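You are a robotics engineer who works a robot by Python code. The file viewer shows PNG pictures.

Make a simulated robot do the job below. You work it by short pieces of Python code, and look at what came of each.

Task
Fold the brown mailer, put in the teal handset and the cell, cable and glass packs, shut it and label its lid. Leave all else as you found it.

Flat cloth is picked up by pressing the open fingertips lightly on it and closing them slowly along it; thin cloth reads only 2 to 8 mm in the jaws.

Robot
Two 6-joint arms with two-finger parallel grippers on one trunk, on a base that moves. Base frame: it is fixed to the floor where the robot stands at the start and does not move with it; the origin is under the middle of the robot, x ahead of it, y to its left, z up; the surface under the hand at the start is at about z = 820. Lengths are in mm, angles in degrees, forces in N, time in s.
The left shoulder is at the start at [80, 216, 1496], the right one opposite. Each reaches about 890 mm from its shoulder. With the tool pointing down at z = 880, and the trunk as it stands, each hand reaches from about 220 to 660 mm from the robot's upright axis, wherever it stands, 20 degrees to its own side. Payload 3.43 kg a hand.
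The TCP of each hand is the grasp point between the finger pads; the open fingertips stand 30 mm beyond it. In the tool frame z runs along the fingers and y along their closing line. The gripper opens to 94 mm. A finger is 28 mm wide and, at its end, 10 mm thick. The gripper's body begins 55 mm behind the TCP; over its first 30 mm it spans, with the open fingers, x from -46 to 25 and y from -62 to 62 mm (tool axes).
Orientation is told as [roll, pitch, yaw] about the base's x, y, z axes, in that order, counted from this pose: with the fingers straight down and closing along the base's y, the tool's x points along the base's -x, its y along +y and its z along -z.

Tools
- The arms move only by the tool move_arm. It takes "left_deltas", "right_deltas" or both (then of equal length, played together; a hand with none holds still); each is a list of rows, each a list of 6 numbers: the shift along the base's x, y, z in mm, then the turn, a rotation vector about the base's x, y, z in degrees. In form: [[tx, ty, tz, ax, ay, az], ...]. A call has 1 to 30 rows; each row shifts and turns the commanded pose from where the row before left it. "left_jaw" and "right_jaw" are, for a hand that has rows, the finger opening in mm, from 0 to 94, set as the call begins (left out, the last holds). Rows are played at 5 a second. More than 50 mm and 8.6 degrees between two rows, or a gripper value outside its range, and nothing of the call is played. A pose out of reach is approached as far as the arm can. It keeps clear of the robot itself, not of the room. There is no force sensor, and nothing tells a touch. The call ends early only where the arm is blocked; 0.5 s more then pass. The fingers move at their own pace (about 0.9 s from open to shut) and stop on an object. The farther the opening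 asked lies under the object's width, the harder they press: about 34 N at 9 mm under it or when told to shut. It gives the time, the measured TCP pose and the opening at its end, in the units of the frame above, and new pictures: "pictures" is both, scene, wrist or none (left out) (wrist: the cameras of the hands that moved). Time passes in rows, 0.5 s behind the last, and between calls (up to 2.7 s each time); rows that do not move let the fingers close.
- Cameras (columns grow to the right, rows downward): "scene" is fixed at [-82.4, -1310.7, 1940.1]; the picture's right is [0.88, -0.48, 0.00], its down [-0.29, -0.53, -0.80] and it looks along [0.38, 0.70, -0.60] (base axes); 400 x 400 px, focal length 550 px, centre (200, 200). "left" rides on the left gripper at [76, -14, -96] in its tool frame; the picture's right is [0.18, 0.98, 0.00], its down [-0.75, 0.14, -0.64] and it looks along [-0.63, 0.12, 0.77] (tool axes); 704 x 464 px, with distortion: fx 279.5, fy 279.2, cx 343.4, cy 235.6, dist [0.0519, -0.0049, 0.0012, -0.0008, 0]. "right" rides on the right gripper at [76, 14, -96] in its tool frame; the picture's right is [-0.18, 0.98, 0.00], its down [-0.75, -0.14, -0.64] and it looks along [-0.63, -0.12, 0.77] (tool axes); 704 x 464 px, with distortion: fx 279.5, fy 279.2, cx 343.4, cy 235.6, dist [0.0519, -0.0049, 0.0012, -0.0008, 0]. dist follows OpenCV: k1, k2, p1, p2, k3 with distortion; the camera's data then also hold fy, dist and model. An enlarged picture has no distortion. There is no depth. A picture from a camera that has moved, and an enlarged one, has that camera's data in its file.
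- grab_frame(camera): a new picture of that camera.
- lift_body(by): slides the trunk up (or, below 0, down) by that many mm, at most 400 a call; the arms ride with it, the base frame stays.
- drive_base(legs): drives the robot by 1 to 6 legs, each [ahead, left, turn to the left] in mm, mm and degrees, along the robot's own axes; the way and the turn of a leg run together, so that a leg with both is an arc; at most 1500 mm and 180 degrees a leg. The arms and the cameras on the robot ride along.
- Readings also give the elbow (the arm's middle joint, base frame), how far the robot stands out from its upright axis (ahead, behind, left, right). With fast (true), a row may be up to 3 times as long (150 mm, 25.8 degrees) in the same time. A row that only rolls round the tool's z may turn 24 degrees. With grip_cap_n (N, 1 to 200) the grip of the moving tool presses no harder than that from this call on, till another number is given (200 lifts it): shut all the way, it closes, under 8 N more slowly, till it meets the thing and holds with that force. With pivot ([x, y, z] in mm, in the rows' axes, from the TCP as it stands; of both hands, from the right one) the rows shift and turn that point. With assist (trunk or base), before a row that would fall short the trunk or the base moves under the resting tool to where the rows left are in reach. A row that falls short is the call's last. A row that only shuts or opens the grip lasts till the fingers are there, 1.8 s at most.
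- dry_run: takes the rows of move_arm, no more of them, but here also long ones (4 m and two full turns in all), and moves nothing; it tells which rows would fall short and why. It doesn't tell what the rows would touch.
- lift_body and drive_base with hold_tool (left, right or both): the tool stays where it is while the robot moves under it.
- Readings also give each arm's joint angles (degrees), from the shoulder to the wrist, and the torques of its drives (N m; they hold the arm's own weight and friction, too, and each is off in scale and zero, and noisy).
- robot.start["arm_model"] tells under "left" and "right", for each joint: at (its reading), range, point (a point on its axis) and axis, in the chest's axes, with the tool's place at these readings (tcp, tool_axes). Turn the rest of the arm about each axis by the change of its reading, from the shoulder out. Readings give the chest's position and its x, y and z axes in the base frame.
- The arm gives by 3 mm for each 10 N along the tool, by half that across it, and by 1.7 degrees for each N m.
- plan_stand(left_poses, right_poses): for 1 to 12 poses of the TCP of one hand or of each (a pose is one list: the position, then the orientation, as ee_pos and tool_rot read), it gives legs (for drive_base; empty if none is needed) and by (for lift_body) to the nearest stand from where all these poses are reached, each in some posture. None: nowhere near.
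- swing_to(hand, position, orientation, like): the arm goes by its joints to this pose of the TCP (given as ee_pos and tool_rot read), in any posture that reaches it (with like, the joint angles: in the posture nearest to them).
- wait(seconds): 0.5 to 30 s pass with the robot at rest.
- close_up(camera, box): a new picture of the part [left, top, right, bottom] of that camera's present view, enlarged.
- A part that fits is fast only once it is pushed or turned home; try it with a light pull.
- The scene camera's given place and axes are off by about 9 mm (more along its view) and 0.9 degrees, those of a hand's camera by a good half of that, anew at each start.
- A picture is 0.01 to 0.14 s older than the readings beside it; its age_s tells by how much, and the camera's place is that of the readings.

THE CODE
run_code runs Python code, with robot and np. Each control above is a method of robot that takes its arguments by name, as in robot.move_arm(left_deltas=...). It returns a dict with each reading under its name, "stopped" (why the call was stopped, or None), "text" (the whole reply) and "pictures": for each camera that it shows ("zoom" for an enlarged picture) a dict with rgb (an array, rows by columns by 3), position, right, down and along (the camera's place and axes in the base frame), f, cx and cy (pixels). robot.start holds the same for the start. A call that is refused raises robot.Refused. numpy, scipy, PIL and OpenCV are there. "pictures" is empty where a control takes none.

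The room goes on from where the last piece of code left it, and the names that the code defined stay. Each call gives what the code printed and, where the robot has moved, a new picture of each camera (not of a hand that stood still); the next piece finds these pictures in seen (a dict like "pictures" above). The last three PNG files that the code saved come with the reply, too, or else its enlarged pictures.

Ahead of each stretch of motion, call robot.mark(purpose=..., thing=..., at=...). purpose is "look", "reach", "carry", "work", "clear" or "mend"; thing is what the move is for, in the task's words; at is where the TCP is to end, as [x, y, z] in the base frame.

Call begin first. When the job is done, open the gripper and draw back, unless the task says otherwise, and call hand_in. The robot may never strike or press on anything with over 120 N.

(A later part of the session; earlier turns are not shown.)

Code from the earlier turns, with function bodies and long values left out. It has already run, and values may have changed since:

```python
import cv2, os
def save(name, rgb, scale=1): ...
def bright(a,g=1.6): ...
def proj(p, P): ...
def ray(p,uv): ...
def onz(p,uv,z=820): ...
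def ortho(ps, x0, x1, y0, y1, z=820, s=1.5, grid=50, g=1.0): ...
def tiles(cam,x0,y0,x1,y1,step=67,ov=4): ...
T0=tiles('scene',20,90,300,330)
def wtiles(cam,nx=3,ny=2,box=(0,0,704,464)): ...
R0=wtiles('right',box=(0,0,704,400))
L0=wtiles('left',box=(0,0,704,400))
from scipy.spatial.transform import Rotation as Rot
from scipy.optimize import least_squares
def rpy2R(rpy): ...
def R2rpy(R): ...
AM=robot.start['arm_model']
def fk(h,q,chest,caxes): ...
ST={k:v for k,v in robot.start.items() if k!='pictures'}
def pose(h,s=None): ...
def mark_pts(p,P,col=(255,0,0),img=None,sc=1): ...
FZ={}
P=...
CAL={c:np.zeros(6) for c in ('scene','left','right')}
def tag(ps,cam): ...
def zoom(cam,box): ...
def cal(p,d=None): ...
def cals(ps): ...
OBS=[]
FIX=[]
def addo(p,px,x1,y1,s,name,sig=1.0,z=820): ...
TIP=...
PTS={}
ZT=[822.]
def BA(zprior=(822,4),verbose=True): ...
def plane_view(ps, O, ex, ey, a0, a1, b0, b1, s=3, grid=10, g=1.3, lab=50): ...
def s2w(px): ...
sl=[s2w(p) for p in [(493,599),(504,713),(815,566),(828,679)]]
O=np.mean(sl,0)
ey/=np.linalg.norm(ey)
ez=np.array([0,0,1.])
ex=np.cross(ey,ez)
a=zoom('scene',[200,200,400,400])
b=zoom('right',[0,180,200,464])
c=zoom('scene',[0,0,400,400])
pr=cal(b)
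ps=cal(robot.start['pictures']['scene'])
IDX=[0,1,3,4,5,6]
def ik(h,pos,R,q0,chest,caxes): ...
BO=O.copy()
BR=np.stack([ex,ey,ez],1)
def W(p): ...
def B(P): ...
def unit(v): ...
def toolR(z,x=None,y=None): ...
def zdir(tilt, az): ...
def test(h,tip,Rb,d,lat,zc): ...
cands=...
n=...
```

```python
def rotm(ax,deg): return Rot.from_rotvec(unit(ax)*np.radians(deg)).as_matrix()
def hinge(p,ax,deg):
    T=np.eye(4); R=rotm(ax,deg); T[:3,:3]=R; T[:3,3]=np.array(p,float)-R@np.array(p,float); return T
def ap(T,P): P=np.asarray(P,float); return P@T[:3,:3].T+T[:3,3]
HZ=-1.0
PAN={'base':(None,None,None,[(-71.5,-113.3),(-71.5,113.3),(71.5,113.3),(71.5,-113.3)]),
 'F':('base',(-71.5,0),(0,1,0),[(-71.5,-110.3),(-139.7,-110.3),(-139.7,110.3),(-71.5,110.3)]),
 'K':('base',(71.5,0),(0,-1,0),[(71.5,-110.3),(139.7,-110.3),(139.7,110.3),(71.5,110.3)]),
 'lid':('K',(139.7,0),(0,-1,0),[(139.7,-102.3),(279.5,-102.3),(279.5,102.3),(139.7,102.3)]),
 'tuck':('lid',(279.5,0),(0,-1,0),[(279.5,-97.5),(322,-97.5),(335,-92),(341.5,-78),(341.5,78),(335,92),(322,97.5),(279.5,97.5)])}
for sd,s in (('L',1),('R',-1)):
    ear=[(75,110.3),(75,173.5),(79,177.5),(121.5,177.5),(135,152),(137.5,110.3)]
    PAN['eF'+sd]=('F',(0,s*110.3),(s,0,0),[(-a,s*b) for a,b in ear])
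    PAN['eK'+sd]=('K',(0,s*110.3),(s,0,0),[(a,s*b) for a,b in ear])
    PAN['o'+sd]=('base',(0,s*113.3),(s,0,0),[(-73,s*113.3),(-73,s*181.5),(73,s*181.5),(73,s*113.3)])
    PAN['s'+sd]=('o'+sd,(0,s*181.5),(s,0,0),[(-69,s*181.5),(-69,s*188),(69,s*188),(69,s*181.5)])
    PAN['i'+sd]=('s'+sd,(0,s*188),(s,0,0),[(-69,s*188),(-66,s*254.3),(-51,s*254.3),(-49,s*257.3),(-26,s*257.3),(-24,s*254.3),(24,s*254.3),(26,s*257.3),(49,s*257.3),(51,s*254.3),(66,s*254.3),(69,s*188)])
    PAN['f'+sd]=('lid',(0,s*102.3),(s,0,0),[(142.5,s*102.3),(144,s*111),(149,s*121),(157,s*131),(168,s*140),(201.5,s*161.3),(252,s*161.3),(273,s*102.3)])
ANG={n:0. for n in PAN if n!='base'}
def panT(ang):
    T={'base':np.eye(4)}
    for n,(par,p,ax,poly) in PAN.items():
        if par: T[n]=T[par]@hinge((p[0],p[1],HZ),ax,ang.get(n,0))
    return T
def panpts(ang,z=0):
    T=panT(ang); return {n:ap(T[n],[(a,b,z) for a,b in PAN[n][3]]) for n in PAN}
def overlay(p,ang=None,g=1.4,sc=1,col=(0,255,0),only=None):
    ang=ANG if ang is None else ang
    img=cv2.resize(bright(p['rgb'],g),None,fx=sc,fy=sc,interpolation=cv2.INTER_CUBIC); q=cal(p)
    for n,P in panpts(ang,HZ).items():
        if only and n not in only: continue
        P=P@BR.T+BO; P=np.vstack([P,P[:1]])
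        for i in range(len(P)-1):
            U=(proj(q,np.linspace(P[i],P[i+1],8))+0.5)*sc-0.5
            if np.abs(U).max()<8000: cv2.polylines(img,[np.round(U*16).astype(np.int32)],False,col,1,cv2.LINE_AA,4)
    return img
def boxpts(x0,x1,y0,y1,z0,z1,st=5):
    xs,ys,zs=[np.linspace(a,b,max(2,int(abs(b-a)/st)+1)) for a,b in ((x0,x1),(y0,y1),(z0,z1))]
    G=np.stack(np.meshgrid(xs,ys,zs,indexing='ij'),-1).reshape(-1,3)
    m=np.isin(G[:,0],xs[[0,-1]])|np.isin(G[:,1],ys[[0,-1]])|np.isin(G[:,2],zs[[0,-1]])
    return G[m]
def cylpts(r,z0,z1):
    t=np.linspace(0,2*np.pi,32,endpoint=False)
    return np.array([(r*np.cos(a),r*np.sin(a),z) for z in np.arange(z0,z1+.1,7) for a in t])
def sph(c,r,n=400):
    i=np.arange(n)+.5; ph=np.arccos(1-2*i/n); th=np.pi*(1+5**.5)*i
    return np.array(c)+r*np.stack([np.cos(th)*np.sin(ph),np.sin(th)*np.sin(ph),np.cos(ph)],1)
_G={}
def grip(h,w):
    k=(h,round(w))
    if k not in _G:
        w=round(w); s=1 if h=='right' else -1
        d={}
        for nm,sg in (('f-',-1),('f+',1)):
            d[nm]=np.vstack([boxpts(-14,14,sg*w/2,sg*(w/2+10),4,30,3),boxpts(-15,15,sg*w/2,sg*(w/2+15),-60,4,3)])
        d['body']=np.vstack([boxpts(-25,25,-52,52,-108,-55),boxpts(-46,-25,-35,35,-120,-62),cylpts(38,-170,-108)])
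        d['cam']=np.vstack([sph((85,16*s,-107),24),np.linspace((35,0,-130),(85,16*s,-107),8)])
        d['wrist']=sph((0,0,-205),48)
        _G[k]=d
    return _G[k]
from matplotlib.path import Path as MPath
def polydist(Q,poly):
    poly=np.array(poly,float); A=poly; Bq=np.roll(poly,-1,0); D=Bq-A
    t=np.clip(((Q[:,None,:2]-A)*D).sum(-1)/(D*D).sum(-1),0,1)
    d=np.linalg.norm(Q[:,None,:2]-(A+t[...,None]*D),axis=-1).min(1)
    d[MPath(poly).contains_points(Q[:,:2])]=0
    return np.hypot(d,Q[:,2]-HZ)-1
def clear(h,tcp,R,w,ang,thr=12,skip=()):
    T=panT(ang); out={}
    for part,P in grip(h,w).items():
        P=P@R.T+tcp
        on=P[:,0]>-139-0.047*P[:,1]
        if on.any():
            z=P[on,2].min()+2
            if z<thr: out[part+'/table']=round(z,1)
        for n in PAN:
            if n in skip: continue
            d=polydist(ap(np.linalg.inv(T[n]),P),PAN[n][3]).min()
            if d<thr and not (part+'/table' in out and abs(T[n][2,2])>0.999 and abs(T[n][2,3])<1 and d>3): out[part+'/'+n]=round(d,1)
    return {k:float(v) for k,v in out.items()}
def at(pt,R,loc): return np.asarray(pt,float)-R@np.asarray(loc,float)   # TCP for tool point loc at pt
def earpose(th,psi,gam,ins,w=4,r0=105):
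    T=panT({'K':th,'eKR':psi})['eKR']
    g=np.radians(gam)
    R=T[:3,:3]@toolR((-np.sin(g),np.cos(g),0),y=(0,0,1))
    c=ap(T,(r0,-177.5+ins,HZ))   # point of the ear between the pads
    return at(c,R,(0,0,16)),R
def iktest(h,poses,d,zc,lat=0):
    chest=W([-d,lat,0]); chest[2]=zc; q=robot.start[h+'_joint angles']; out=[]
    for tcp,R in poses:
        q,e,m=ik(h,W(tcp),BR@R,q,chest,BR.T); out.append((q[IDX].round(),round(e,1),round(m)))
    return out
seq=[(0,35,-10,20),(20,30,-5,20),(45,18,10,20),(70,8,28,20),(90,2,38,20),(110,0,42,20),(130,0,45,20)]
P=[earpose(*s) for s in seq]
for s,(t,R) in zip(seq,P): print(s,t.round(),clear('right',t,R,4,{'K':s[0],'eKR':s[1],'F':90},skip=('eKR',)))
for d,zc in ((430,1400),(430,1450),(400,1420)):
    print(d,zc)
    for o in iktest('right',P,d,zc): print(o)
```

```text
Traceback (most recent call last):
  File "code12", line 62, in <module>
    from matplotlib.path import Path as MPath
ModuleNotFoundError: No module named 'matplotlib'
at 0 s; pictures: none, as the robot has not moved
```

```python
def inpoly(Q,poly):
    A=poly; Bq=np.roll(poly,-1,0); x=Q[:,0:1]; y=Q[:,1:2]
    c=((A[:,1]>y)!=(Bq[:,1]>y))&(x<(Bq[:,0]-A[:,0])*(y-A[:,1])/(Bq[:,1]-A[:,1]+1e-12)+A[:,0])
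    return c.sum(1)%2==1
def polydist(Q,poly):
    poly=np.array(poly,float); A=poly; Bq=np.roll(poly,-1,0); D=Bq-A
    t=np.clip(((Q[:,None,:2]-A)*D).sum(-1)/(D*D).sum(-1),0,1)
    d=np.linalg.norm(Q[:,None,:2]-(A+t[...,None]*D),axis=-1).min(1)
    d[inpoly(Q,poly)]=0
    return np.hypot(d,Q[:,2]-HZ)-1
def clear(h,tcp,R,w,ang,thr=12,skip=()):
    T=panT(ang); out={}
    for part,P in grip(h,w).items():
        P=P@R.T+tcp
        on=P[:,0]>-139-0.047*P[:,1]
        if on.any():
            z=P[on,2].min()+2
            if z<thr: out[part+'/table']=round(z,1)
        for n in PAN:
            if n in skip: continue
            d=polydist(ap(np.linalg.inv(T[n]),P),PAN[n][3]).min()
            if d<thr and not (part+'/table' in out and abs(T[n][2,2])>0.999 and abs(T[n][2,3])<1 and d>3): out[part+'/'+n]=round(d,1)
    return {k:float(v) for k,v in out.items()}
def at(pt,R,loc): return np.asarray(pt,float)-R@np.asarray(loc,float)   # TCP for tool point loc at pt
def earpose(th,psi,gam,ins,w=4,r0=105):
    T=panT({'K':th,'eKR':psi})['eKR']
    g=np.radians(gam)
    R=T[:3,:3]@toolR((-np.sin(g),np.cos(g),0),y=(0,0,1))
    c=ap(T,(r0,-177.5+ins,HZ))   # point of the ear between the pads
    return at(c,R,(0,0,16)),R
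def iktest(h,poses,d,zc,lat=0):
    chest=W([-d,lat,0]); chest[2]=zc; q=robot.start[h+'_joint angles']; out=[]
    for tcp,R in poses:
        q,e,m=ik(h,W(tcp),BR@R,q,chest,BR.T); out.append((q[IDX].round(),round(float(e),1),round(m)))
    return out
seq=[(0,35,-10,20),(20,30,-5,20),(45,18,10,20),(70,8,28,20),(90,2,38,20),(110,0,42,20),(130,0,45,20)]
P=[earpose(*s) for s in seq]
for s,(t,R) in zip(seq,P): print(s,t.round(),clear('right',t,R,4,{'K':s[0],'eKR':s[1],'F':90},skip=('eKR',)))
for d,zc in ((430,1400),(430,1450),(400,1420)):
    print(d,zc)
    for o in iktest('right',P,d,zc): print(o)
def hookpose(tip,tilt=40,az=0):
    R=toolR(zdir(tilt,az),x=(-np.cos(np.radians(az)),-np.sin(np.radians(az)),-0.01))
    return at(tip,R,(-14,0,30)),R
for d,zc in ((430,1420),(410,1420)):
  for o in iktest('right',[hookpose(t) for t in [(-150,-95,30),(-145,-95,-12),(-120,-95,10),(-90,-95,45),(-40,-95,35)]],d,zc): print(o)
```

```text
(0, 35, -10, 20) [ 102. -162.   35.] {'f-/table': 8.9}
(20, 30, -5, 20) [  91. -165.   40.] {}
(45, 18, 10, 20) [  83. -170.   38.] {'body/table': 7.6, 'cam/table': 7.4}
(70, 8, 28, 20) [  78. -171.   40.] {'cam/table': 7.0}
(90, 2, 38, 20) [  69. -170.   42.] {}
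(110, 0, 42, 20) [  56. -169.   41.] {'f+/table': 9.8}
(130, 0, 45, 20) [  43. -169.   33.] {'f-/oR': 10.8, 'f+/table': 3.8, 'f+/oR': 1.8}
430 1400
(array([ 15.,  14.,  67.,  56., -87., -16.]), 0.0, 28)
(array([ 18.,  11.,  67.,  64., -86., -37.]), 0.0, 29)
(array([ 19.,  19.,  51.,  67., -96., -68.]), 0.0, 19)
(array([  17.,   20.,   56.,   57., -100.,  -89.]), 0.0, 15)
(array([  16.,   13.,   72.,   51.,  -97., -103.]), 0.0, 18)
(array([  16.,    4.,   84.,   51.,  -88., -118.]), 0.0, 27)
(array([  18.,   -5.,   89.,   58.,  -74., -137.]), 0.0, 35)
430 1450
(array([ 15.,  18.,  52.,  57., -81., -25.]), 0.0, 34)
(array([ 18.,  16.,  51.,  65., -81., -47.]), 0.0, 34)
(array([ 19.,  31.,  20.,  66., -88., -85.]), 0.0, 18)
(array([  17.,   26.,   36.,   55.,  -92., -101.]), 0.0, 23)
(array([  16.,   16.,   58.,   50.,  -91., -111.]), 0.0, 24)
(array([  16.,    6.,   72.,   52.,  -82., -125.]), 0.0, 33)
(array([  18.,   -3.,   77.,   60.,  -70., -146.]), 0.0, 26)
400 1420
(array([ 16.,  10.,  69.,  56., -87., -18.]), 0.0, 28)
(array([ 19.,   7.,  68.,  64., -86., -39.]), 0.0, 29)
(array([ 21.,  15.,  53.,  66., -96., -70.]), 0.0, 19)
(array([  18.,   16.,   59.,   56., -100.,  -91.]), 0.0, 15)
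(array([  17.,    9.,   74.,   50.,  -97., -105.]), 0.0, 18)
(array([  18.,   -1.,   85.,   51.,  -87., -121.]), 0.0, 28)
(array([  20.,   -9.,   89.,   59.,  -74., -142.]), 0.0, 30)
(array([-72., -36., 117., -40., -72.,  82.]), 0.0, 30)
(array([-70., -33., 109., -41., -66.,  85.]), 0.0, 33)
(array([-60., -33., 113., -39., -63.,  73.]), 0.0, 33)
(array([-51., -32., 118., -34., -63.,  60.]), 0.0, 29)
(array([-39., -26., 113., -29., -58.,  48.]), 0.0, 34)
(array([-81., -37., 118., -41., -78.,  89.]), 0.0, 26)
(array([-79., -34., 109., -42., -71.,  92.]), 0.0, 28)
(array([-68., -34., 113., -40., -67.,  80.]), 0.0, 32)
(array([-57., -34., 119., -36., -66.,  66.]), 0.0, 28)
(array([-43., -28., 115., -31., -59.,  53.]), 0.0, 32)
at 0 s; pictures: none, as the robot has not moved
```

```python
LOG=[]
def upd(r):
    global ST
    ST={k:v for k,v in r.items() if k not in('pictures',)}
    LOG.append(ST)
    for c,p in r.get('pictures',{}).items():
        if c!='zoom': p['cam']=c
    return r
robot.mark(purpose='reach',thing='brown mailer',at=[435,-274,1020])
r=upd(robot.drive_base(legs=[[-26,-194,6.5]]))
print(r['text'])
```

```text
t: 2.0
left_ee_pos: [473.2, 128.7, 1050.7]
left_tool_rot: [-0.2, 0.0, 6.8]
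left_gripper_width: 94.0
left_joint angles: [5.7, 16.8, 0.0, 97.7, 0.0, -114.5, -5.6]
left_joint torques: [-0.19, 15.95, -0.22, 5.54, 0.2, 0.05, -0.1]
left_elbow: [176.2, 60.4, 1158.1]
right_ee_pos: [438.4, -268.6, 1019.4]
right_tool_rot: [-0.1, 0.0, 6.7]
right_gripper_width: 93.9
right_joint angles: [-13.3, 4.3, 0.0, 108.3, 0.0, -112.6, 13.3]
right_joint torques: [-0.06, 9.71, 0.76, 6.0, -0.23, -0.06, -0.04]
right_elbow: [148.2, -376.3, 1138.0]
trunk travel left (down, up): [-827.0, 13.0]
robot x, y, heading: [-13.0, -195.7, 6.9]
stands out: [569.0, 363.0, 339.0, 317.0]
chest position: [-16.1, -188.1, 1494.1]
chest axes: [[0.9932, 0.1162, -0.0006], [-0.1162, 0.9932, -0.0032], [0.0002, 0.0032, 1.0]]
at 2 s; pictures: scene, right, left
```

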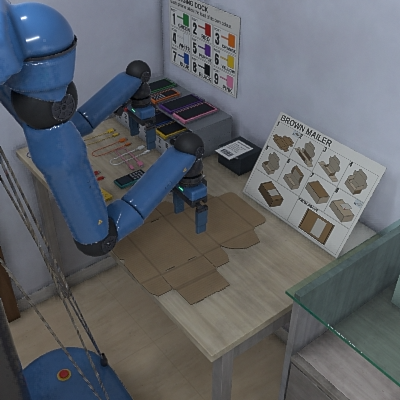

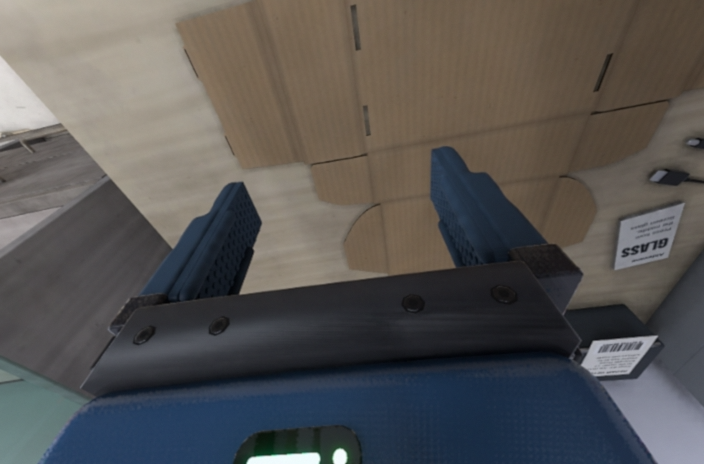

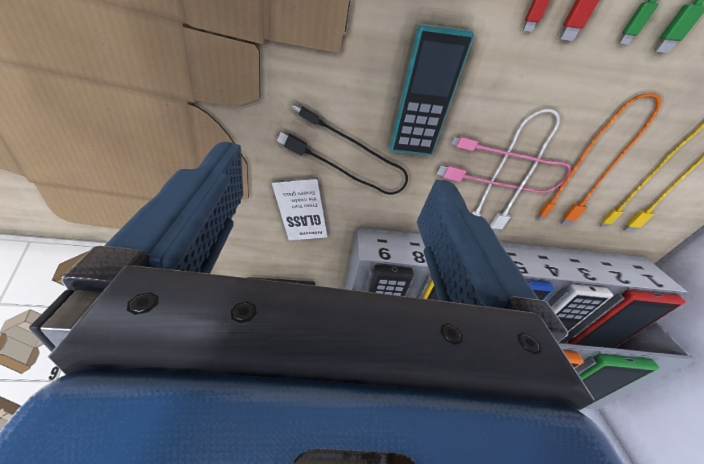

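```python
R1=wtiles('right',box=(0,0,704,400)); L1=wtiles('left',box=(0,0,704,400))
T1=tiles('scene',20,100,300,330)
def modelmask(a0,a1,b0,b1,s):
    H=int((a1-a0)*s); Wd=int((b1-b0)*s); m=np.zeros((H,Wd),np.uint8)
    def pp(poly): return np.round(np.array([((b1-b)*s,(a1-a)*s) for a,b in poly])*16).astype(np.int32)
    for n in PAN: cv2.fillPoly(m,[pp(PAN[n][3])],255,cv2.LINE_8,4)
    for sa in(1,-1):
        for sb in (1,-1): cv2.fillPoly(m,[pp([(sa*23,sb*104.5),(sa*52.7,sb*104.5),(sa*52.7,sb*109),(sa*23,sb*109)])],0,cv2.LINE_8,4)
    return m
def topmask(im):
    f=cv2.GaussianBlur(im.astype(np.float32),(0,0),0.8); s=f.sum(2)+1
    ch=(f[...,0]-f[...,2])/s
    hi,lo=np.percentile(ch,85),np.percentile(ch,10)
    ref=np.median(s[ch>hi-0.02])
    c=np.clip((ch-lo)/max(hi-lo,0.05)*2-0.5,0,1) if hi-lo>0.04 else np.ones_like(ch)
    return c*np.clip((s/ref-0.45)/0.4,0,1)
FEAT={}
for sb in (1,-1):
    for nm,(a,b) in {'i1':(66,254.3),'i2':(-66,254.3),'e1':(121.5,177.5),'e2':(-121.5,177.5),'f1':(252,161.3),'l':(277,101),'s1':(38,106.7),'s2':(-38,106.7),'o1':(73,179),'o2':(-73,179),'t':(335,92)}.items():
        FEAT['T'+nm+('L' if sb>0 else 'R')]=(a,sb*b)
def findfeat(ps,name,half=11,sr=7,s=4):
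    a,b=FEAT[name]; hh=half+8 if name[1]=='s' else half
    best=None
    for p in ps:
        U=proj(cal(p),[W((a+i*(hh+sr),b+j*(hh+sr),0)) for i in(-1,1) for j in (-1,1)]); h,w=p['rgb'].shape[:2]
        if U.min()>2 and U[:,0].max()<w-3 and U[:,1].max()<h-3: best=p;break
    im=plane_view([best] if best else ps,BO,BR[:,0],BR[:,1],a-hh-sr,a+hh+sr,b-hh-sr,b+hh+sr,s=s,grid=0,g=1)
    if (im.sum(2)==0).mean()>0.01 or (im[...,2].astype(int)>im[...,0].astype(int)+8).mean()>0.03: return None
    t=cv2.GaussianBlur(modelmask(a-hh,a+hh,b-hh,b+hh,s).astype(np.float32)/255,(0,0),1.5)
    c=cv2.matchTemplate(topmask(im).astype(np.float32),t,cv2.TM_CCOEFF_NORMED)
    _,mx,_,loc=cv2.minMaxLoc(c)
    return mx,np.array([a+sr-loc[1]/s,b+sr-loc[0]/s,0.])
def addflat(ps,thr=0.85,sig=0.6,verbose=True):
    out=[]
    for n in FEAT:
        f=findfeat(ps,n)
        if f and f[0]>(thr if n[1]!='s' else 0.6):
            p=ps[0]; P=W(f[1]); d=np.linalg.norm(P-p['position'])
            OBS.append((p,proj(cal(p),P)[0],n,sig*p['f']/d)); out.append((n,round(f[0],2),(f[1][:2]-FEAT[n]).round(1).tolist()))
    if verbose: print(out)
OBS=[o for o in OBS if o[2][0]!='T']
for ps in (T0,R0,L0,R1,L1): addflat(ps)
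s=BA()
def refit():
    global BO,BR
    ns=[n for n in FEAT if n in PTS and sum(o[2]==n for o in OBS)>=2]
    A=np.array([FEAT[n] for n in ns]); Q=np.array([PTS[n][:2] for n in ns])
    f=lambda x:(x[3]*A@rotm((0,0,1),x[2])[:2,:2].T+x[:2]-Q).ravel()
    s=least_squares(f,[BO[0],BO[1],6.6,1]); print('blank',s.x.round(4),'rms',np.sqrt(np.mean(s.fun**2)).round(2))
    BO=np.array([s.x[0],s.x[1],ZT[0]]); BR=rotm((0,0,1),s.x[2])
refit()
save('s1.png',plane_view(T1,BO,BR[:,0],BR[:,1],-200,450,100,800,s=1.6,g=1.5,grid=50))
```

```text
[('Ti1L', 1.0, [-0.2, 0.2]), ('Ti2L', 0.99, [0.0, 0.5]), ('Te1L', 1.0, [0.2, 0.2]), ('Te2L', 1.0, [-0.5, 0.2]), ('Tf1L', 1.0, [0.0, 0.2]), ('TlL', 0.99, [0.2, 0.2]), ('Ts1L', 0.88, [0.0, 1.0]), ('Ts2L', 0.83, [0.0, 1.0]), ('To1L', 0.99, [-0.2, 0.2]), ('To2L', 0.99, [-0.2, 0.5]), ('TtL', 0.99, [0.5, 0.2]), ('Ti1R', 1.0, [0.0, 0.2]), ('Ti2R', 0.99, [0.2, 0.0]), ('Te1R', 1.0, [0.2, 0.2]), ('Te2R', 0.99, [-0.2, 0.2]), ('Tf1R', 1.0, [0.2, 0.5]), ('TlR', 0.98, [0.5, 0.0]), ('Ts1R', 0.81, [0.2, 0.5]), ('Ts2R', 0.78, [0.2, 0.5]), ('To1R', 0.98, [0.0, 0.0]), ('To2R', 0.97, [0.0, 0.0]), ('TtR', 0.99, [0.2, 0.2])]
[('Ti1L', 1.0, [-1.0, -1.2]), ('Te1L', 1.0, [-0.8, -1.0]), ('Ts1L', 0.81, [-0.8, -0.2]), ('To1L', 0.99, [-1.0, -0.8]), ('Ti1R', 1.0, [-0.5, -1.5]), ('Ti2R', 1.0, [-0.5, -1.2]), ('Tf1R', 1.0, [0.2, -0.8]), ('TlR', 0.95, [-0.5, -1.5]), ('Ts1R', 0.91, [-0.5, -1.2]), ('Ts2R', 0.87, [-0.8, -1.0]), ('To1R', 0.99, [-0.5, -1.0]), ('To2R', 0.99, [-0.8, -0.8])]
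[('Tf1L', 1.0, [0.0, -1.0]), ('TlL', 0.99, [0.0, -0.2])]
[('Te1L', 1.0, [-1.2, 0.5]), ('Tf1L', 1.0, [-1.8, 1.0]), ('Ts1L', 0.96, [-1.2, 1.2]), ('To1L', 0.99, [-1.5, 0.8]), ('Te1R', 1.0, [-0.8, 1.0]), ('Tf1R', 1.0, [-0.2, 1.8]), ('Ts1R', 0.81, [-0.8, 0.5]), ('To1R', 0.98, [-0.5, 0.8])]
[('Ti1L', 1.0, [-0.8, 0.0]), ('Te1L', 1.0, [0.0, -0.8]), ('To1L', 0.98, [-0.5, -0.5]), ('TlR', 0.99, [1.0, -1.2]), ('TtR', 0.99, [0.8, -0.8])]
rms 0.53 max 2.6
scene [-10.57  -2.09  13.43  -0.17  -0.23  -0.44] [3.76 3.66 4.2  0.12 0.13 0.11]
left [ 2.59  5.71  0.74  0.25 -0.17 -0.04] [0.33 0.55 1.61 0.18 0.11 0.11]
right [ 1.9   3.41 -3.52  0.2   0.22 -0.25] [0.32 0.51 1.58 0.15 0.09 0.07]
z 825.33 1.47 tip [13.88 48.08 30.06]
blank [ 406.1231 -141.8237    6.5515    0.9935] rms 0.28
at 2 s; pictures: s1.png
```

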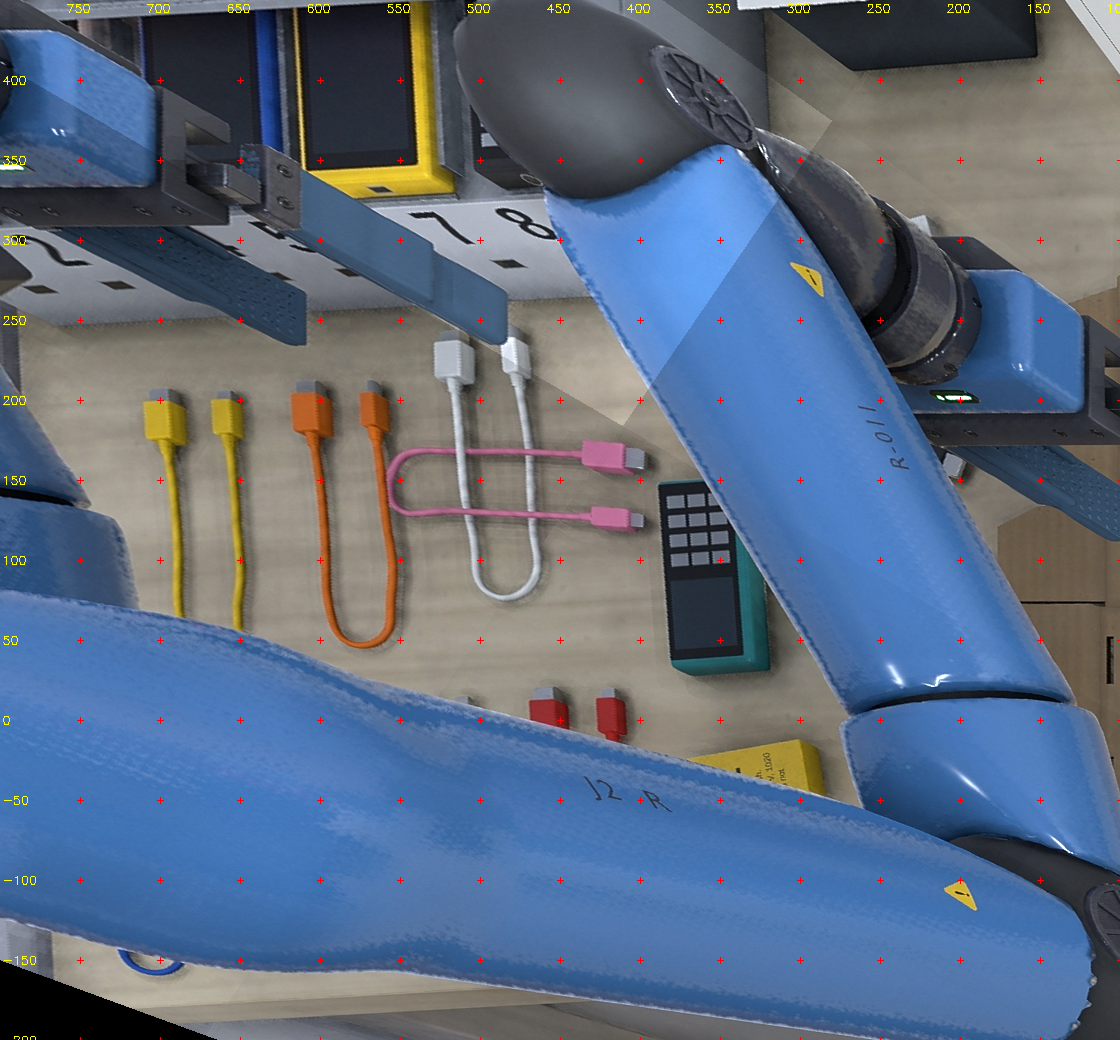

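```python
for h,pp in (('left',[(robot.start,robot.start['pictures']['left']),(robot.start,L0[0]),(ST,seen['left']),(ST,L1[0]),(ST,L1[3])]),('right',[(robot.start,robot.start['pictures']['right']),(robot.start,R0[0]),(ST,seen['right']),(ST,R1[0]),(ST,R1[3])])):
    for s_,p in pp:
        t,R=pose(h,s_); print(h,(R.T@(p['position']-t)).round(2),(R.T@p['along']).round(4),(R.T@p['right']).round(4), p['position'])
g=robot.grab_frame(camera='left'); print(g.keys()); print(g['text'])
for h in('left','right'): print(fk(h,ST[h+'_joint angles'],np.array(ST['chest position']),ST['chest axes'])[0],ST[h+'_ee_pos'])
```

```text
left [ 77.5  -13.97 -94.68] [-0.632   0.1199  0.7656] [ 0.1844  0.9828 -0.0018] [ 446.   245.3 1146.6]
left [ 77.5  -13.97 -94.68] [-0.632   0.1199  0.7656] [ 0.1844  0.9828 -0.0018] [ 446.   245.3 1146.6]
left [ 76.24 -13.91 -96.95] [-0.6303  0.118   0.7673] [ 0.1825  0.9832 -0.0012] [ 399.1  106.2 1147.7]
left [ 76.24 -13.91 -96.95] [-0.6303  0.118   0.7673] [ 0.1825  0.9832 -0.0012] [ 399.1  106.2 1147.7]
left [ 76.24 -13.91 -96.95] [-0.6303  0.118   0.7673] [ 0.1825  0.9832 -0.0012] [ 399.1  106.2 1147.7]
right [ 76.    14.97 -95.97] [-0.6303 -0.122   0.7668] [-0.1873  0.9823  0.0024] [ 365.2 -115.4 1115.8]
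right [ 76.    14.97 -95.97] [-0.6303 -0.122   0.7668] [-0.1873  0.9823  0.0024] [ 365.2 -115.4 1115.8]
right [ 76.44  15.96 -96.83] [-0.6299 -0.1191  0.7675] [-0.1854  0.9826  0.0003] [ 360.6 -261.5 1116.2]
right [ 76.44  15.96 -96.83] [-0.6299 -0.1191  0.7675] [-0.1854  0.9826  0.0003] [ 360.6 -261.5 1116.2]
right [ 76.44  15.96 -96.83] [-0.6299 -0.1191  0.7675] [-0.1854  0.9826  0.0003] [ 360.6 -261.5 1116.2]
dict_keys(['stopped', 'text', 'taken', 'pictures'])
taken
[ 472.22324564  129.16244814 1050.07992178] [473.2, 128.7, 1050.7]
[ 437.23063143 -267.62368172 1018.77024777] [438.4, -268.6, 1019.4]
at 2 s; pictures: none, as the robot has not moved
```

```python
def mount(h):
    s=1 if h=='right' else -1
    al=unit((-0.6305,-0.12*s,0.7668)); rt=np.array((-0.185*s,0.9827,0)); rt=unit(rt-al*(rt@al))
    return np.array([76.3,14.3*s,-96.]),rt,np.cross(al,rt),al
def toolpic(p,t=np.zeros(3),R=np.eye(3)):
    m=mount(p['cam']); q=dict(p); q['position']=t+R@m[0]; q['right'],q['down'],q['along']=[R@v for v in m[1:]]; return q
TP={k:toolpic(p) for k,p in FZ.items()}
def vkey(p): return (p['cam'],)+tuple(np.round(p['position'],1))
VIEW={}
SC=[1.0]
def BA2(zprior=(821,4),verbose=True):
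    global BO,BR
    obs=[o for o in OBS if o[2] in FEAT]
    groups={}
    for o in obs: groups.setdefault(id(o[0]),[]).append(o)
    G=[(g[0][0],np.array([o[1] for o in g]),np.array([FEAT[o[2]] for o in g]),np.array([o[3] for o in g])) for g in groups.values()]
    vs=sorted({vkey(g[0]) for g in G if g[0]['cam']!='scene'})
    x0=np.concatenate([CAL['scene'],CAL['left'],CAL['right'],[BO[0],BO[1],BO[2],6.6,1],[13.8,47.7,30],np.zeros(6*len(vs))])
    def res(x):
        C={'scene':x[0:6],'left':x[6:12],'right':x[12:18]}; r=[]
        Rz=rotm((0,0,1),x[21])
        for p,uv,ab,s in G:
            d=C[p['cam']]
            if p['cam']!='scene': i=26+6*vs.index(vkey(p)); d=d+x[i:i+6]
            P=x[18:21]+x[22]*ab@Rz[:,:2].T
            r+=list(((proj(cal(p,d),P)-uv)/s[:,None]).ravel())
        for p,uv,P,s in FIX: r+=list((proj(cal(p,C[p['cam']]),P)[0]-uv)/s)
        for h,i,uv,sx,sy in TIP:
            r+=list((proj(cal(TP[(h,i)],C[h]),[sx*x[23],sy*x[24],x[25]])[0]-uv)/3)
        r+=list(C['scene']/np.array([6,6,10,.55,.55,.55]))
        for h in('left','right'): r+=list(C[h]/np.array([3.5,3.5,5,.35,.35,.35]))
        r+=[(x[20]-zprior[0])/zprior[1],(x[23]-13.8)/0.5,(x[24]-47.5)/0.6,(x[25]-30)/0.3]
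        r+=list(x[26:]/np.tile([.7,.7,.7,.1,.1,.1],len(vs)))
        return np.array(r)
    s=least_squares(res,x0,loss='soft_l1',f_scale=2); x=s.x
    CAL['scene'],CAL['left'],CAL['right']=x[0:6],x[6:12],x[12:18]
    BO=x[18:21].copy(); BR=rotm((0,0,1),x[21]); SC[0]=x[22]
    sd=np.sqrt(np.diag(np.linalg.pinv(s.jac.T@s.jac)))
    if verbose:
        print('rms',np.sqrt(np.mean(s.fun**2)).round(2),'max',np.abs(s.fun).max().round(1))
        for i,c in enumerate(('scene','left','right')): print(c,CAL[c].round(2),sd[6*i:6*i+6].round(2))
        print('blank',x[18:23].round(4),sd[18:23].round(3),'tip',x[23:26].round(2))
BA2()

CMD={}
def best(h,s=None):
    s=s or ST
    t,R=pose(h,s); t2,R2,_=fk(h,s[h+'_joint angles'],np.array(s['chest position']),s['chest axes'])
    return t,R,t2,R2
def resync(h):
    t,R,t2,R2=best(h); CMD[h]=((t+t2)/2,Rot.from_matrix([R,R2]).mean().as_matrix())
def wp(p): return (W(p[0]),BR@p[1])
def bp(p): return (B(p[0]),BR.T@p[1])
def lerp(p,q,u):
    return (p[0]+(q[0]-p[0])*u, Rot.from_rotvec(u*Rot.from_matrix(q[1]@p[1].T).as_rotvec()).as_matrix()@p[1])
def dist(p,q): return np.linalg.norm(q[0]-p[0]), np.degrees(Rot.from_matrix(q[1]@p[1].T).magnitude())
def resample(keys,v=35,w=7.5,n=None,smooth=True):
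    # poses along the keys, evenly timed, corners rounded
    c=[0]
    for p,q in zip(keys[:-1],keys[1:]):
        d,a=dist(p,q); c.append(c[-1]+max(d/v,a/w,1e-6))
    n=n or int(np.ceil(c[-1]-1e-3)); n=max(n,1)
    def ev(t):
        t=min(max(t,0),c[-1]); i=min(np.searchsorted(c,t,'right')-1,len(keys)-2)
        return lerp(keys[i],keys[i+1],(t-c[i])/(c[i+1]-c[i]))
    out=[]; dt=c[-1]/n
    for k in range(1,n+1):
        p=ev(k*dt)
        if smooth and k<n: p=lerp(p,lerp(ev((k-.6)*dt),ev((k+.6)*dt),.5),.6)
        out.append(p)
    return out
def cur(h): return bp(CMD[h])
def path(h,keys,**k): return resample([cur(h)]+list(keys),**k)
def rows(h,poses):
    p=CMD[h]; out=[]
    for q in poses:
        q=wp(q); out.append([float(v) for v in np.concatenate([q[0]-p[0],Rot.from_matrix(q[1]@p[1].T).as_rotvec(degrees=True)])]); p=q
    return out
def status():
    for h in('left','right'):
        t,R,t2,R2=best(h); c=CMD[h]
        print(h,'cmd',B(c[0]).round(1),'err',(BR.T@(t-c[0])).round(1),'fk err',(BR.T@(t2-c[0])).round(1),'rot',(BR.T@Rot.from_matrix(R@c[1].T).as_rotvec(degrees=True)).round(1),'jaw',ST[h+'_gripper_width'],'q',np.array(ST[h+'_joint angles'])[IDX].round(),'tq',np.array(ST[h+'_joint torques'])[IDX])
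    print('t',ST['t'],'chest',ST['chest position'],'stopped',ST['stopped'])
def args(L=None,R=None):
    n=max(len(L or []),len(R or [])); a={}
    if L: L=list(L)+[L[-1]]*(n-len(L)); a['left_deltas']=rows('left',L)
    if R: R=list(R)+[R[-1]]*(n-len(R)); a['right_deltas']=rows('right',R)
    return a
def dry(L=None,R=None):
    print(robot.dry_run(**args(L,R))['text'])
def go(L=None,R=None,lj=None,rj=None,quiet=False,**kw):
    a=args(L,R)
    if lj is not None: a['left_jaw']=lj
    if rj is not None: a['right_jaw']=rj
    r=upd(robot.move_arm(**a,**kw))
    if L: CMD['left']=wp(L[-1])
    if R: CMD['right']=wp(R[-1])
    if r['stopped']:
        print(r['text'])
        if L: resync('left')
        if R: resync('right')
        status(); raise RuntimeError('stopped: '+str(r['stopped']))
    if not quiet: status()
    return r
def mk(purpose,thing,p): robot.mark(purpose=purpose,thing=thing,at=[float(v) for v in W(p[0]).round()])
def ikcheck(h,poses):
    q=ST[h+'_joint angles']; worst=(99,None); step=0
    for i,p in enumerate(poses):
        t,R=wp(p); q2,e,m=ik(h,t,R,q,np.array(ST['chest position']),ST['chest axes'])
        step=max(step,np.abs(q2-np.array(q)).max()); q=q2
        if e>0.5: m=-100-e
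        if m<worst[0]: worst=(round(m,1),i,q[IDX].round())
    print(h,len(poses),'rows; least margin',worst,'max joint step',round(step,1),'end',q[IDX].round())
mk('reach','brown mailer',(np.array([-150,-95,60]),None))
r=upd(robot.lift_body(by=-55))
resync('left'); resync('right'); status()
```

```text
rms 0.49 max 2.0
scene [-6.75 -0.61  8.79 -0.16 -0.3  -0.56] [3.16 2.35 4.53 0.07 0.1  0.08]
left [ 2.61  2.83  2.71 -0.21  0.03 -0.1 ] [0.43 0.68 1.47 0.23 0.14 0.12]
right [ 2.04  2.97 -1.34  0.11  0.3  -0.33] [0.36 0.45 1.48 0.11 0.12 0.1 ]
blank [ 407.8989 -141.5232  821.9953    6.6823    0.9984] [0.934 0.606 1.711 0.107 0.003] tip [13.72 47.44 30.02]
left cmd [ 95.4 257.6 175.6] err [-0.4  0.4  0.1] fk err [ 0.4 -0.4 -0.1] rot [ 0.1 -0.  -0.1] jaw 94.0 q [   6.   17.   98.    0. -115.   -6.] tq [-0.14 14.93  5.59  0.09  0.13 -0.07]
right cmd [  15.  -132.5  142.3] err [ 0.3  0.2 -0.8] fk err [-0.3 -0.2  0.8] rot [ 0. -0. -0.] jaw 93.9 q [ -13.    4.  108.    0. -113.   13.] tq [-0.3   9.04  6.02 -0.11  0.08 -0.02]
t 3.2 chest [-15.1, -193.1, 1440.6] stopped None
at 3 s; pictures: scene, right, left
```

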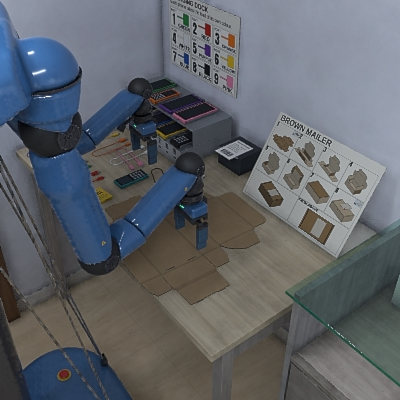

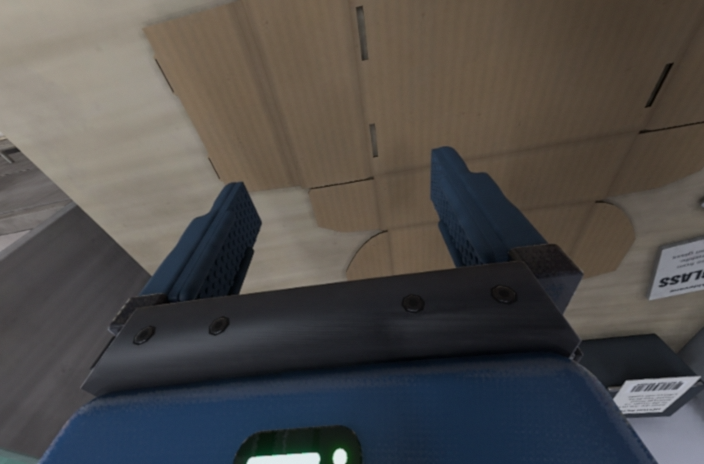

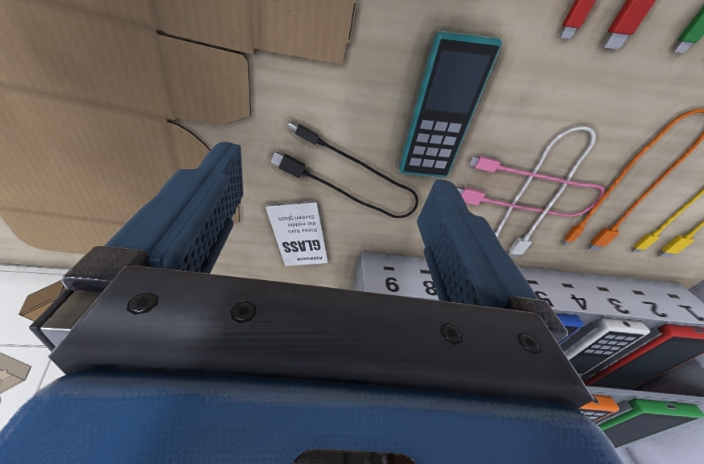

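```python
R2=wtiles('right',box=(0,0,704,400)); L2=wtiles('left',box=(0,0,704,400))
addflat(R2); addflat(L2); BA2()
RD=toolR((0,0,-1),x=(-1,0,0))
def tip(pt,R=RD): return at(pt,R,(0,0,30)),R
Lp=path('left',[tip((15,90,75)),tip((5,35,22))],n=9)
Rp=path('right',[hookpose((-110,-105,70),30),hookpose((-150,-95,30),40)],n=9)
ikcheck('left',Lp); ikcheck('right',Rp)
full=Rp+[hookpose((-140,-95,-14),40),hookpose((-120,-95,10),40)]
dry(Lp,full)
```

```text
[('Tf1L', 1.0, [1.2, 0.8]), ('Ts1L', 0.98, [0.5, 0.8]), ('Te1R', 1.0, [1.2, 0.0]), ('Ts1R', 0.75, [1.0, -0.5]), ('To1R', 0.98, [1.0, -0.5])]
[('Ti1L', 1.0, [-0.5, -1.0]), ('Te1L', 1.0, [-0.2, -1.0]), ('To1L', 0.98, [-0.5, -0.8]), ('TtR', 0.99, [-0.8, -1.2])]
rms 0.47 max 2.0
scene [-6.24 -0.84  9.01 -0.16 -0.31 -0.57] [2.96 2.32 3.84 0.07 0.09 0.08]
left [ 2.59  2.81  2.78 -0.22  0.04 -0.14] [0.38 0.65 1.46 0.22 0.12 0.11]
right [ 2.04  2.92 -1.27  0.09  0.3  -0.34] [0.32 0.43 1.47 0.1  0.1  0.09]
blank [ 407.9977 -141.6722  822.3986    6.7019    0.9981] [0.881 0.484 1.627 0.094 0.002] tip [13.71 47.41 30.03]
left 9 rows; least margin (np.float64(1.3), 0, array([   2.,   14.,  100.,   -0., -114.,   -3.])) max joint step 4.8 end [-27.   6.  90.  -0. -96.  27.]
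right 9 rows; least margin (np.float64(7.7), 0, array([ -16.,   -2.,  114.,   -1., -107.,   15.])) max joint step 14.8 end [-74. -35. 113. -41. -71.  85.]
right hand would fall short: row 9 (row 9: the arm would meet the robot's body; short by 26.0 mm and 4.0 degrees; another posture of the arm reaches the last pose; with assist the robot looks for a place from which the rows are in reach)
at 3 s; pictures: scene, 107_zoom.png, 108_zoom.png, 109_zoom.png
```

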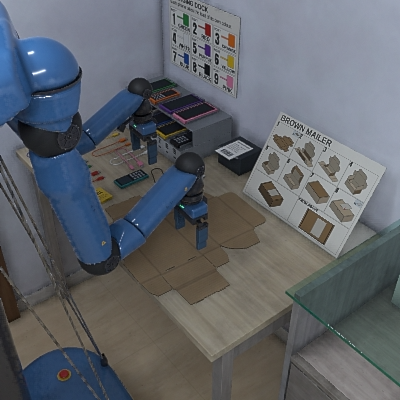

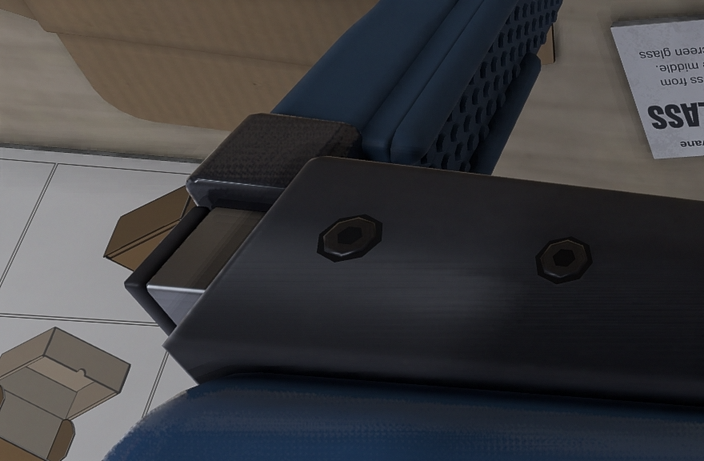

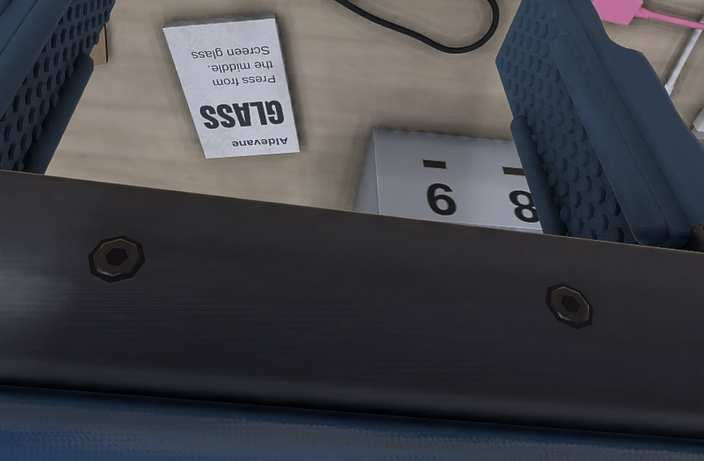

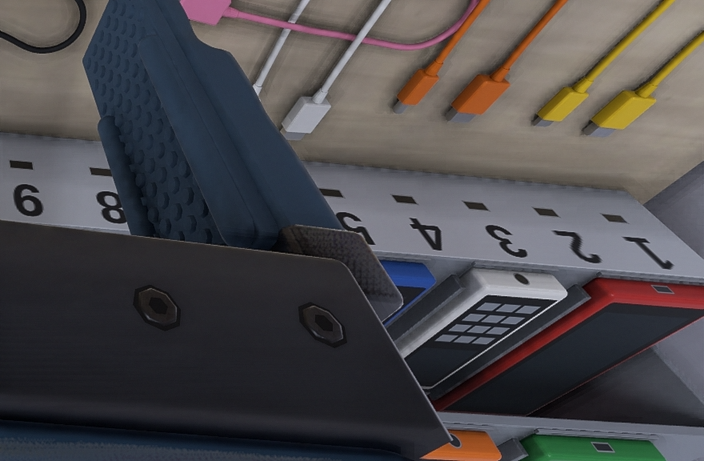

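```python
for tilt,az,b in [(30,0,-95),(35,0,-95),(35,15,-95),(40,25,-95),(40,35,-95),(45,40,-95),(35,0,-103),(25,0,-95)]:
    Rp=path('right',[hookpose((-110,b-10,70),tilt*.7,az),hookpose((-148,b,30),tilt,az)],n=9)
    full=Rp+[hookpose((-143,b,-12),tilt,az),hookpose((-136,b,-12),tilt,az),hookpose((-120,b,10),tilt,az)]
    print(tilt,az,b); ikcheck('right',full); dry(Lp,full)
```

```text
30 0 -95
right 12 rows; least margin (np.float64(6.3), 0, array([ -15.,   -1.,  113.,   -1., -109.,   15.])) max joint step 12.7 end [-52. -31. 113. -26. -65.  59.]
every row is in reach
35 0 -95
right 12 rows; least margin (np.float64(6.8), 0, array([ -15.,   -1.,  113.,   -1., -108.,   15.])) max joint step 14.6 end [-57. -32. 111. -33. -62.  68.]
right hand would fall short: row 9 (row 9: the arm would meet the robot's body; short by 11.0 mm and 2.0 degrees; another posture of the arm reaches the last pose; with assist the robot looks for a place from which the rows are in reach)
35 15 -95
right 12 rows; least margin (np.float64(6.9), 0, array([ -15.,   -1.,  113.,   -0., -108.,   13.])) max joint step 17.3 end [-45. -36. 113. -23. -48.  41.]
every row is in reach
40 25 -95
right 12 rows; least margin (np.float64(7.4), 0, array([ -15.,   -2.,  113.,   -0., -108.,   11.])) max joint step 21.6 end [-34. -38. 111. -11. -33.  16.]
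every row is in reach
40 35 -95
right 12 rows; least margin (np.float64(7.2), 0, array([ -14.,   -1.,  113.,    0., -108.,    9.])) max joint step 15.1 end [-18. -38. 111.  19. -36. -29.]
every row is in reach
45 40 -95
right 12 rows; least margin (np.float64(7.6), 0, array([ -14.,   -2.,  113.,    1., -107.,    9.])) max joint step 15.8 end [ -6. -38. 108.  41. -38. -60.]
every row is in reach
35 0 -103
right 12 rows; least margin (np.float64(6.8), 0, array([ -15.,   -1.,  113.,   -1., -108.,   15.])) max joint step 15.2 end [-55. -33. 111. -32. -61.  67.]
right hand would fall short: row 9 (row 9: the arm would meet the robot's body; short by 8.0 mm and 1.0 degrees; another posture of the arm reaches the last pose; with assist the robot looks for a place from which the rows are in reach)
25 0 -95
right 12 rows; least margin (np.float64(5.7), 0, array([ -15.,   -1.,  112.,   -1., -109.,   15.])) max joint step 10.5 end [-47. -29. 114. -19. -68.  52.]
every row is in reach
at 3 s; pictures: scene
```

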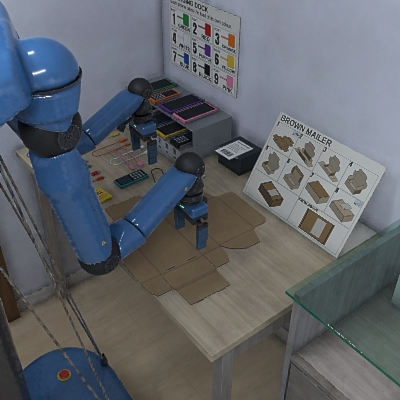

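```python
zh=zdir(40,35); RH=toolR(zh,x=np.cross((0,1,0),zh))
print(RH.round(2))
tipc=np.array([[-14,s*10,30] for s in(1,-1)]); print(tipc@RH.T)
HC=tipc[np.argmax((tipc@RH.T)[:,0])]
def hk(a,z,b=-92): return at((a,b,z),RH,HC),RH
Lp=path('left',[tip((15,90,75)),tip((5,35,20))],n=9)
mid=lerp(cur('right'),hk(-160,25),0.6); mid=(mid[0]+np.array([-10,0,15]),mid[1])
Rp=path('right',[mid,hk(-158,25)],n=9)
ikcheck('right',Rp); dry(Lp,Rp+[hk(-156,-14),hk(-140,-14),hk(-140,10)])
```

```text
[[-0.82 -0.21  0.53]
 [ 0.    0.93  0.37]
 [-0.57  0.3  -0.77]]
[[ 25.24520369  20.35616752 -12.01274882]
 [ 29.42203106   1.76510207 -18.08945834]]
right 9 rows; least margin (np.float64(7.4), 0, array([ -14.,   -2.,  114.,    1., -108.,   14.])) max joint step 16.8 end [-43. -43. 116. -10. -33.  43.]
right hand would fall short: row 9 (row 9: the arm would meet the robot's body; short by 4.0 mm and 1.0 degrees; another posture of the arm reaches the last pose; with assist the robot looks for a place from which the rows are in reach)
at 3 s; pictures: scene
```

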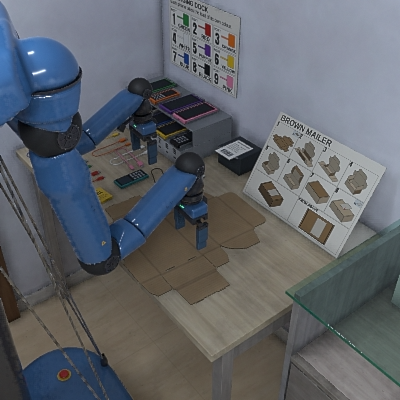

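```python
zh=zdir(38,38); RH=toolR(zh,x=np.cross((0,1,0),zh)); HC=tipc[np.argmax((tipc@RH.T)[:,0])]
def hk(a,z,b=-98): return at((a,b,z),RH,HC),RH
mid=lerp(cur('right'),hk(-152,25),0.6); mid=(mid[0]+np.array([-10,0,15]),mid[1])
Rp=path('right',[mid,hk(-150,25)],n=9)
ikcheck('right',Rp)
t=robot.dry_run(**args(Lp,Rp+[hk(-156,20),hk(-156,-16),hk(-140,-16),hk(-140,10)]))['text']; print(t)
if 'every row' in t:
    mk('reach','brown mailer',Rp[-1])
    go(Lp,Rp,lj=94,rj=0)
```

```text
right 9 rows; least margin (np.float64(7.1), 0, array([ -14.,   -1.,  113.,    2., -108.,   14.])) max joint step 11.6 end [-30. -42. 117.   8. -37.  19.]
every row is in reach
left cmd [ 5. 35. 50.] err [-1.9 -3.5 -0.2] fk err [-1.4 -2.4  0.3] rot [ 0.1 -0.  -0.2] jaw 94.0 q [-27.   6.  90.   0. -96.  27.] tq [-0.14 11.68  6.31  0.08  0.05 -0.1 ]
right cmd [-178.5 -100.1   44.5] err [-2.6  0.7  3.4] fk err [-2.1  1.2  3.3] rot [ 0.2 -0.2  0. ] jaw 0.1 q [-32. -43. 118.   6. -37.  22.] tq [ 0.47 -4.93  6.63  0.06  0.69 -0.1 ]
t 6.0 chest [-15.3, -194.2, 1440.4] stopped None
at 6 s; pictures: scene, right, left
```

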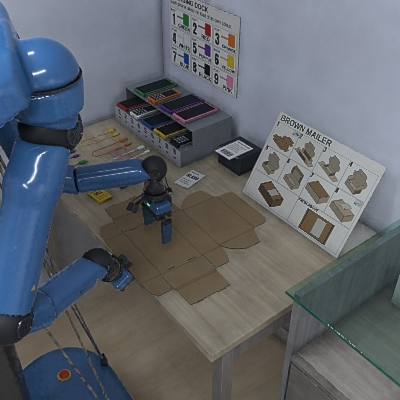

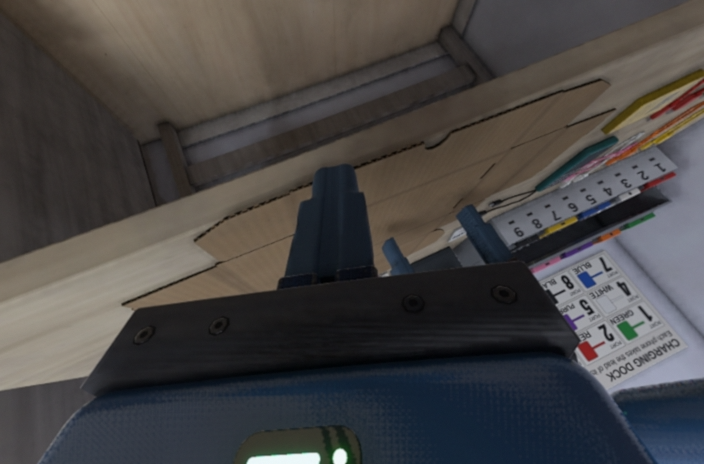

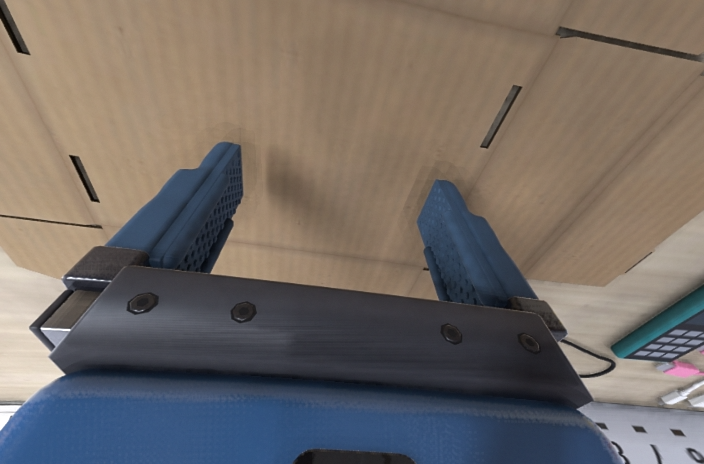

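```python
def campose(p):
    m=mount(p['cam']); A=np.stack([p['right'],p['down'],p['along']],1); U,_,Vt=np.linalg.svd(A); A=U@Vt
    R=A@np.stack(m[1:],1).T
    return p['position']-R@m[0],R
def now(h):
    p=robot.grab_frame(camera=h)['pictures'][h]; p['cam']=h
    t,R=campose(p); print(h,'now',B(t).round(1),'err',(BR.T@(t-CMD[h][0])).round(1),'rot',(BR.T@Rot.from_matrix(R@CMD[h][1].T).as_rotvec(degrees=True)).round(2)); return t,R
now('left'); now('right')
L3=wtiles('left',box=(0,0,704,400)); R3=wtiles('right',box=(0,0,704,400))
addflat(L3); BA2()
p=zoom('right',[110,90,470,330]); save('s1.png',overlay(p,sc=2,g=1.6))
T3=tiles('scene',20,100,300,330)
save('s2.png',plane_view(T3,BO,BR[:,0],BR[:,1],-200,450,100,800,s=1.6,g=1.5,grid=50))
save('s3.png',overlay(tag(seen['left'],'left'),sc=2,g=1.0))
```

```text
left now [ 2.4 31.6 49.3] err [-2.6 -3.4 -0.7] rot [ 0.    0.05 -0.2 ]
right now [-181.3  -97.9   47.9] err [-2.8  2.2  3.4] rot [ 0.3  -0.28  0.14]
[('Ts2L', 0.86, [-1.0, -1.5]), ('Te1R', 1.0, [-3.0, 1.2])]
rms 0.48 max 1.9
scene [-6.01 -0.31  7.4  -0.16 -0.31 -0.57] [2.87 2.29 3.7  0.07 0.09 0.08]
left [ 2.56  2.82  3.02 -0.21  0.05 -0.15] [0.37 0.65 1.44 0.21 0.12 0.11]
right [ 2.06  2.85 -0.96  0.1   0.29 -0.34] [0.32 0.43 1.45 0.1  0.1  0.09]
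blank [ 408.0458 -141.9019  821.6024    6.6995    0.9992] [0.845 0.44  1.515 0.092 0.002] tip [13.68 47.33 30.02]
at 6 s; pictures: s1.png, s2.png, s3.png
```

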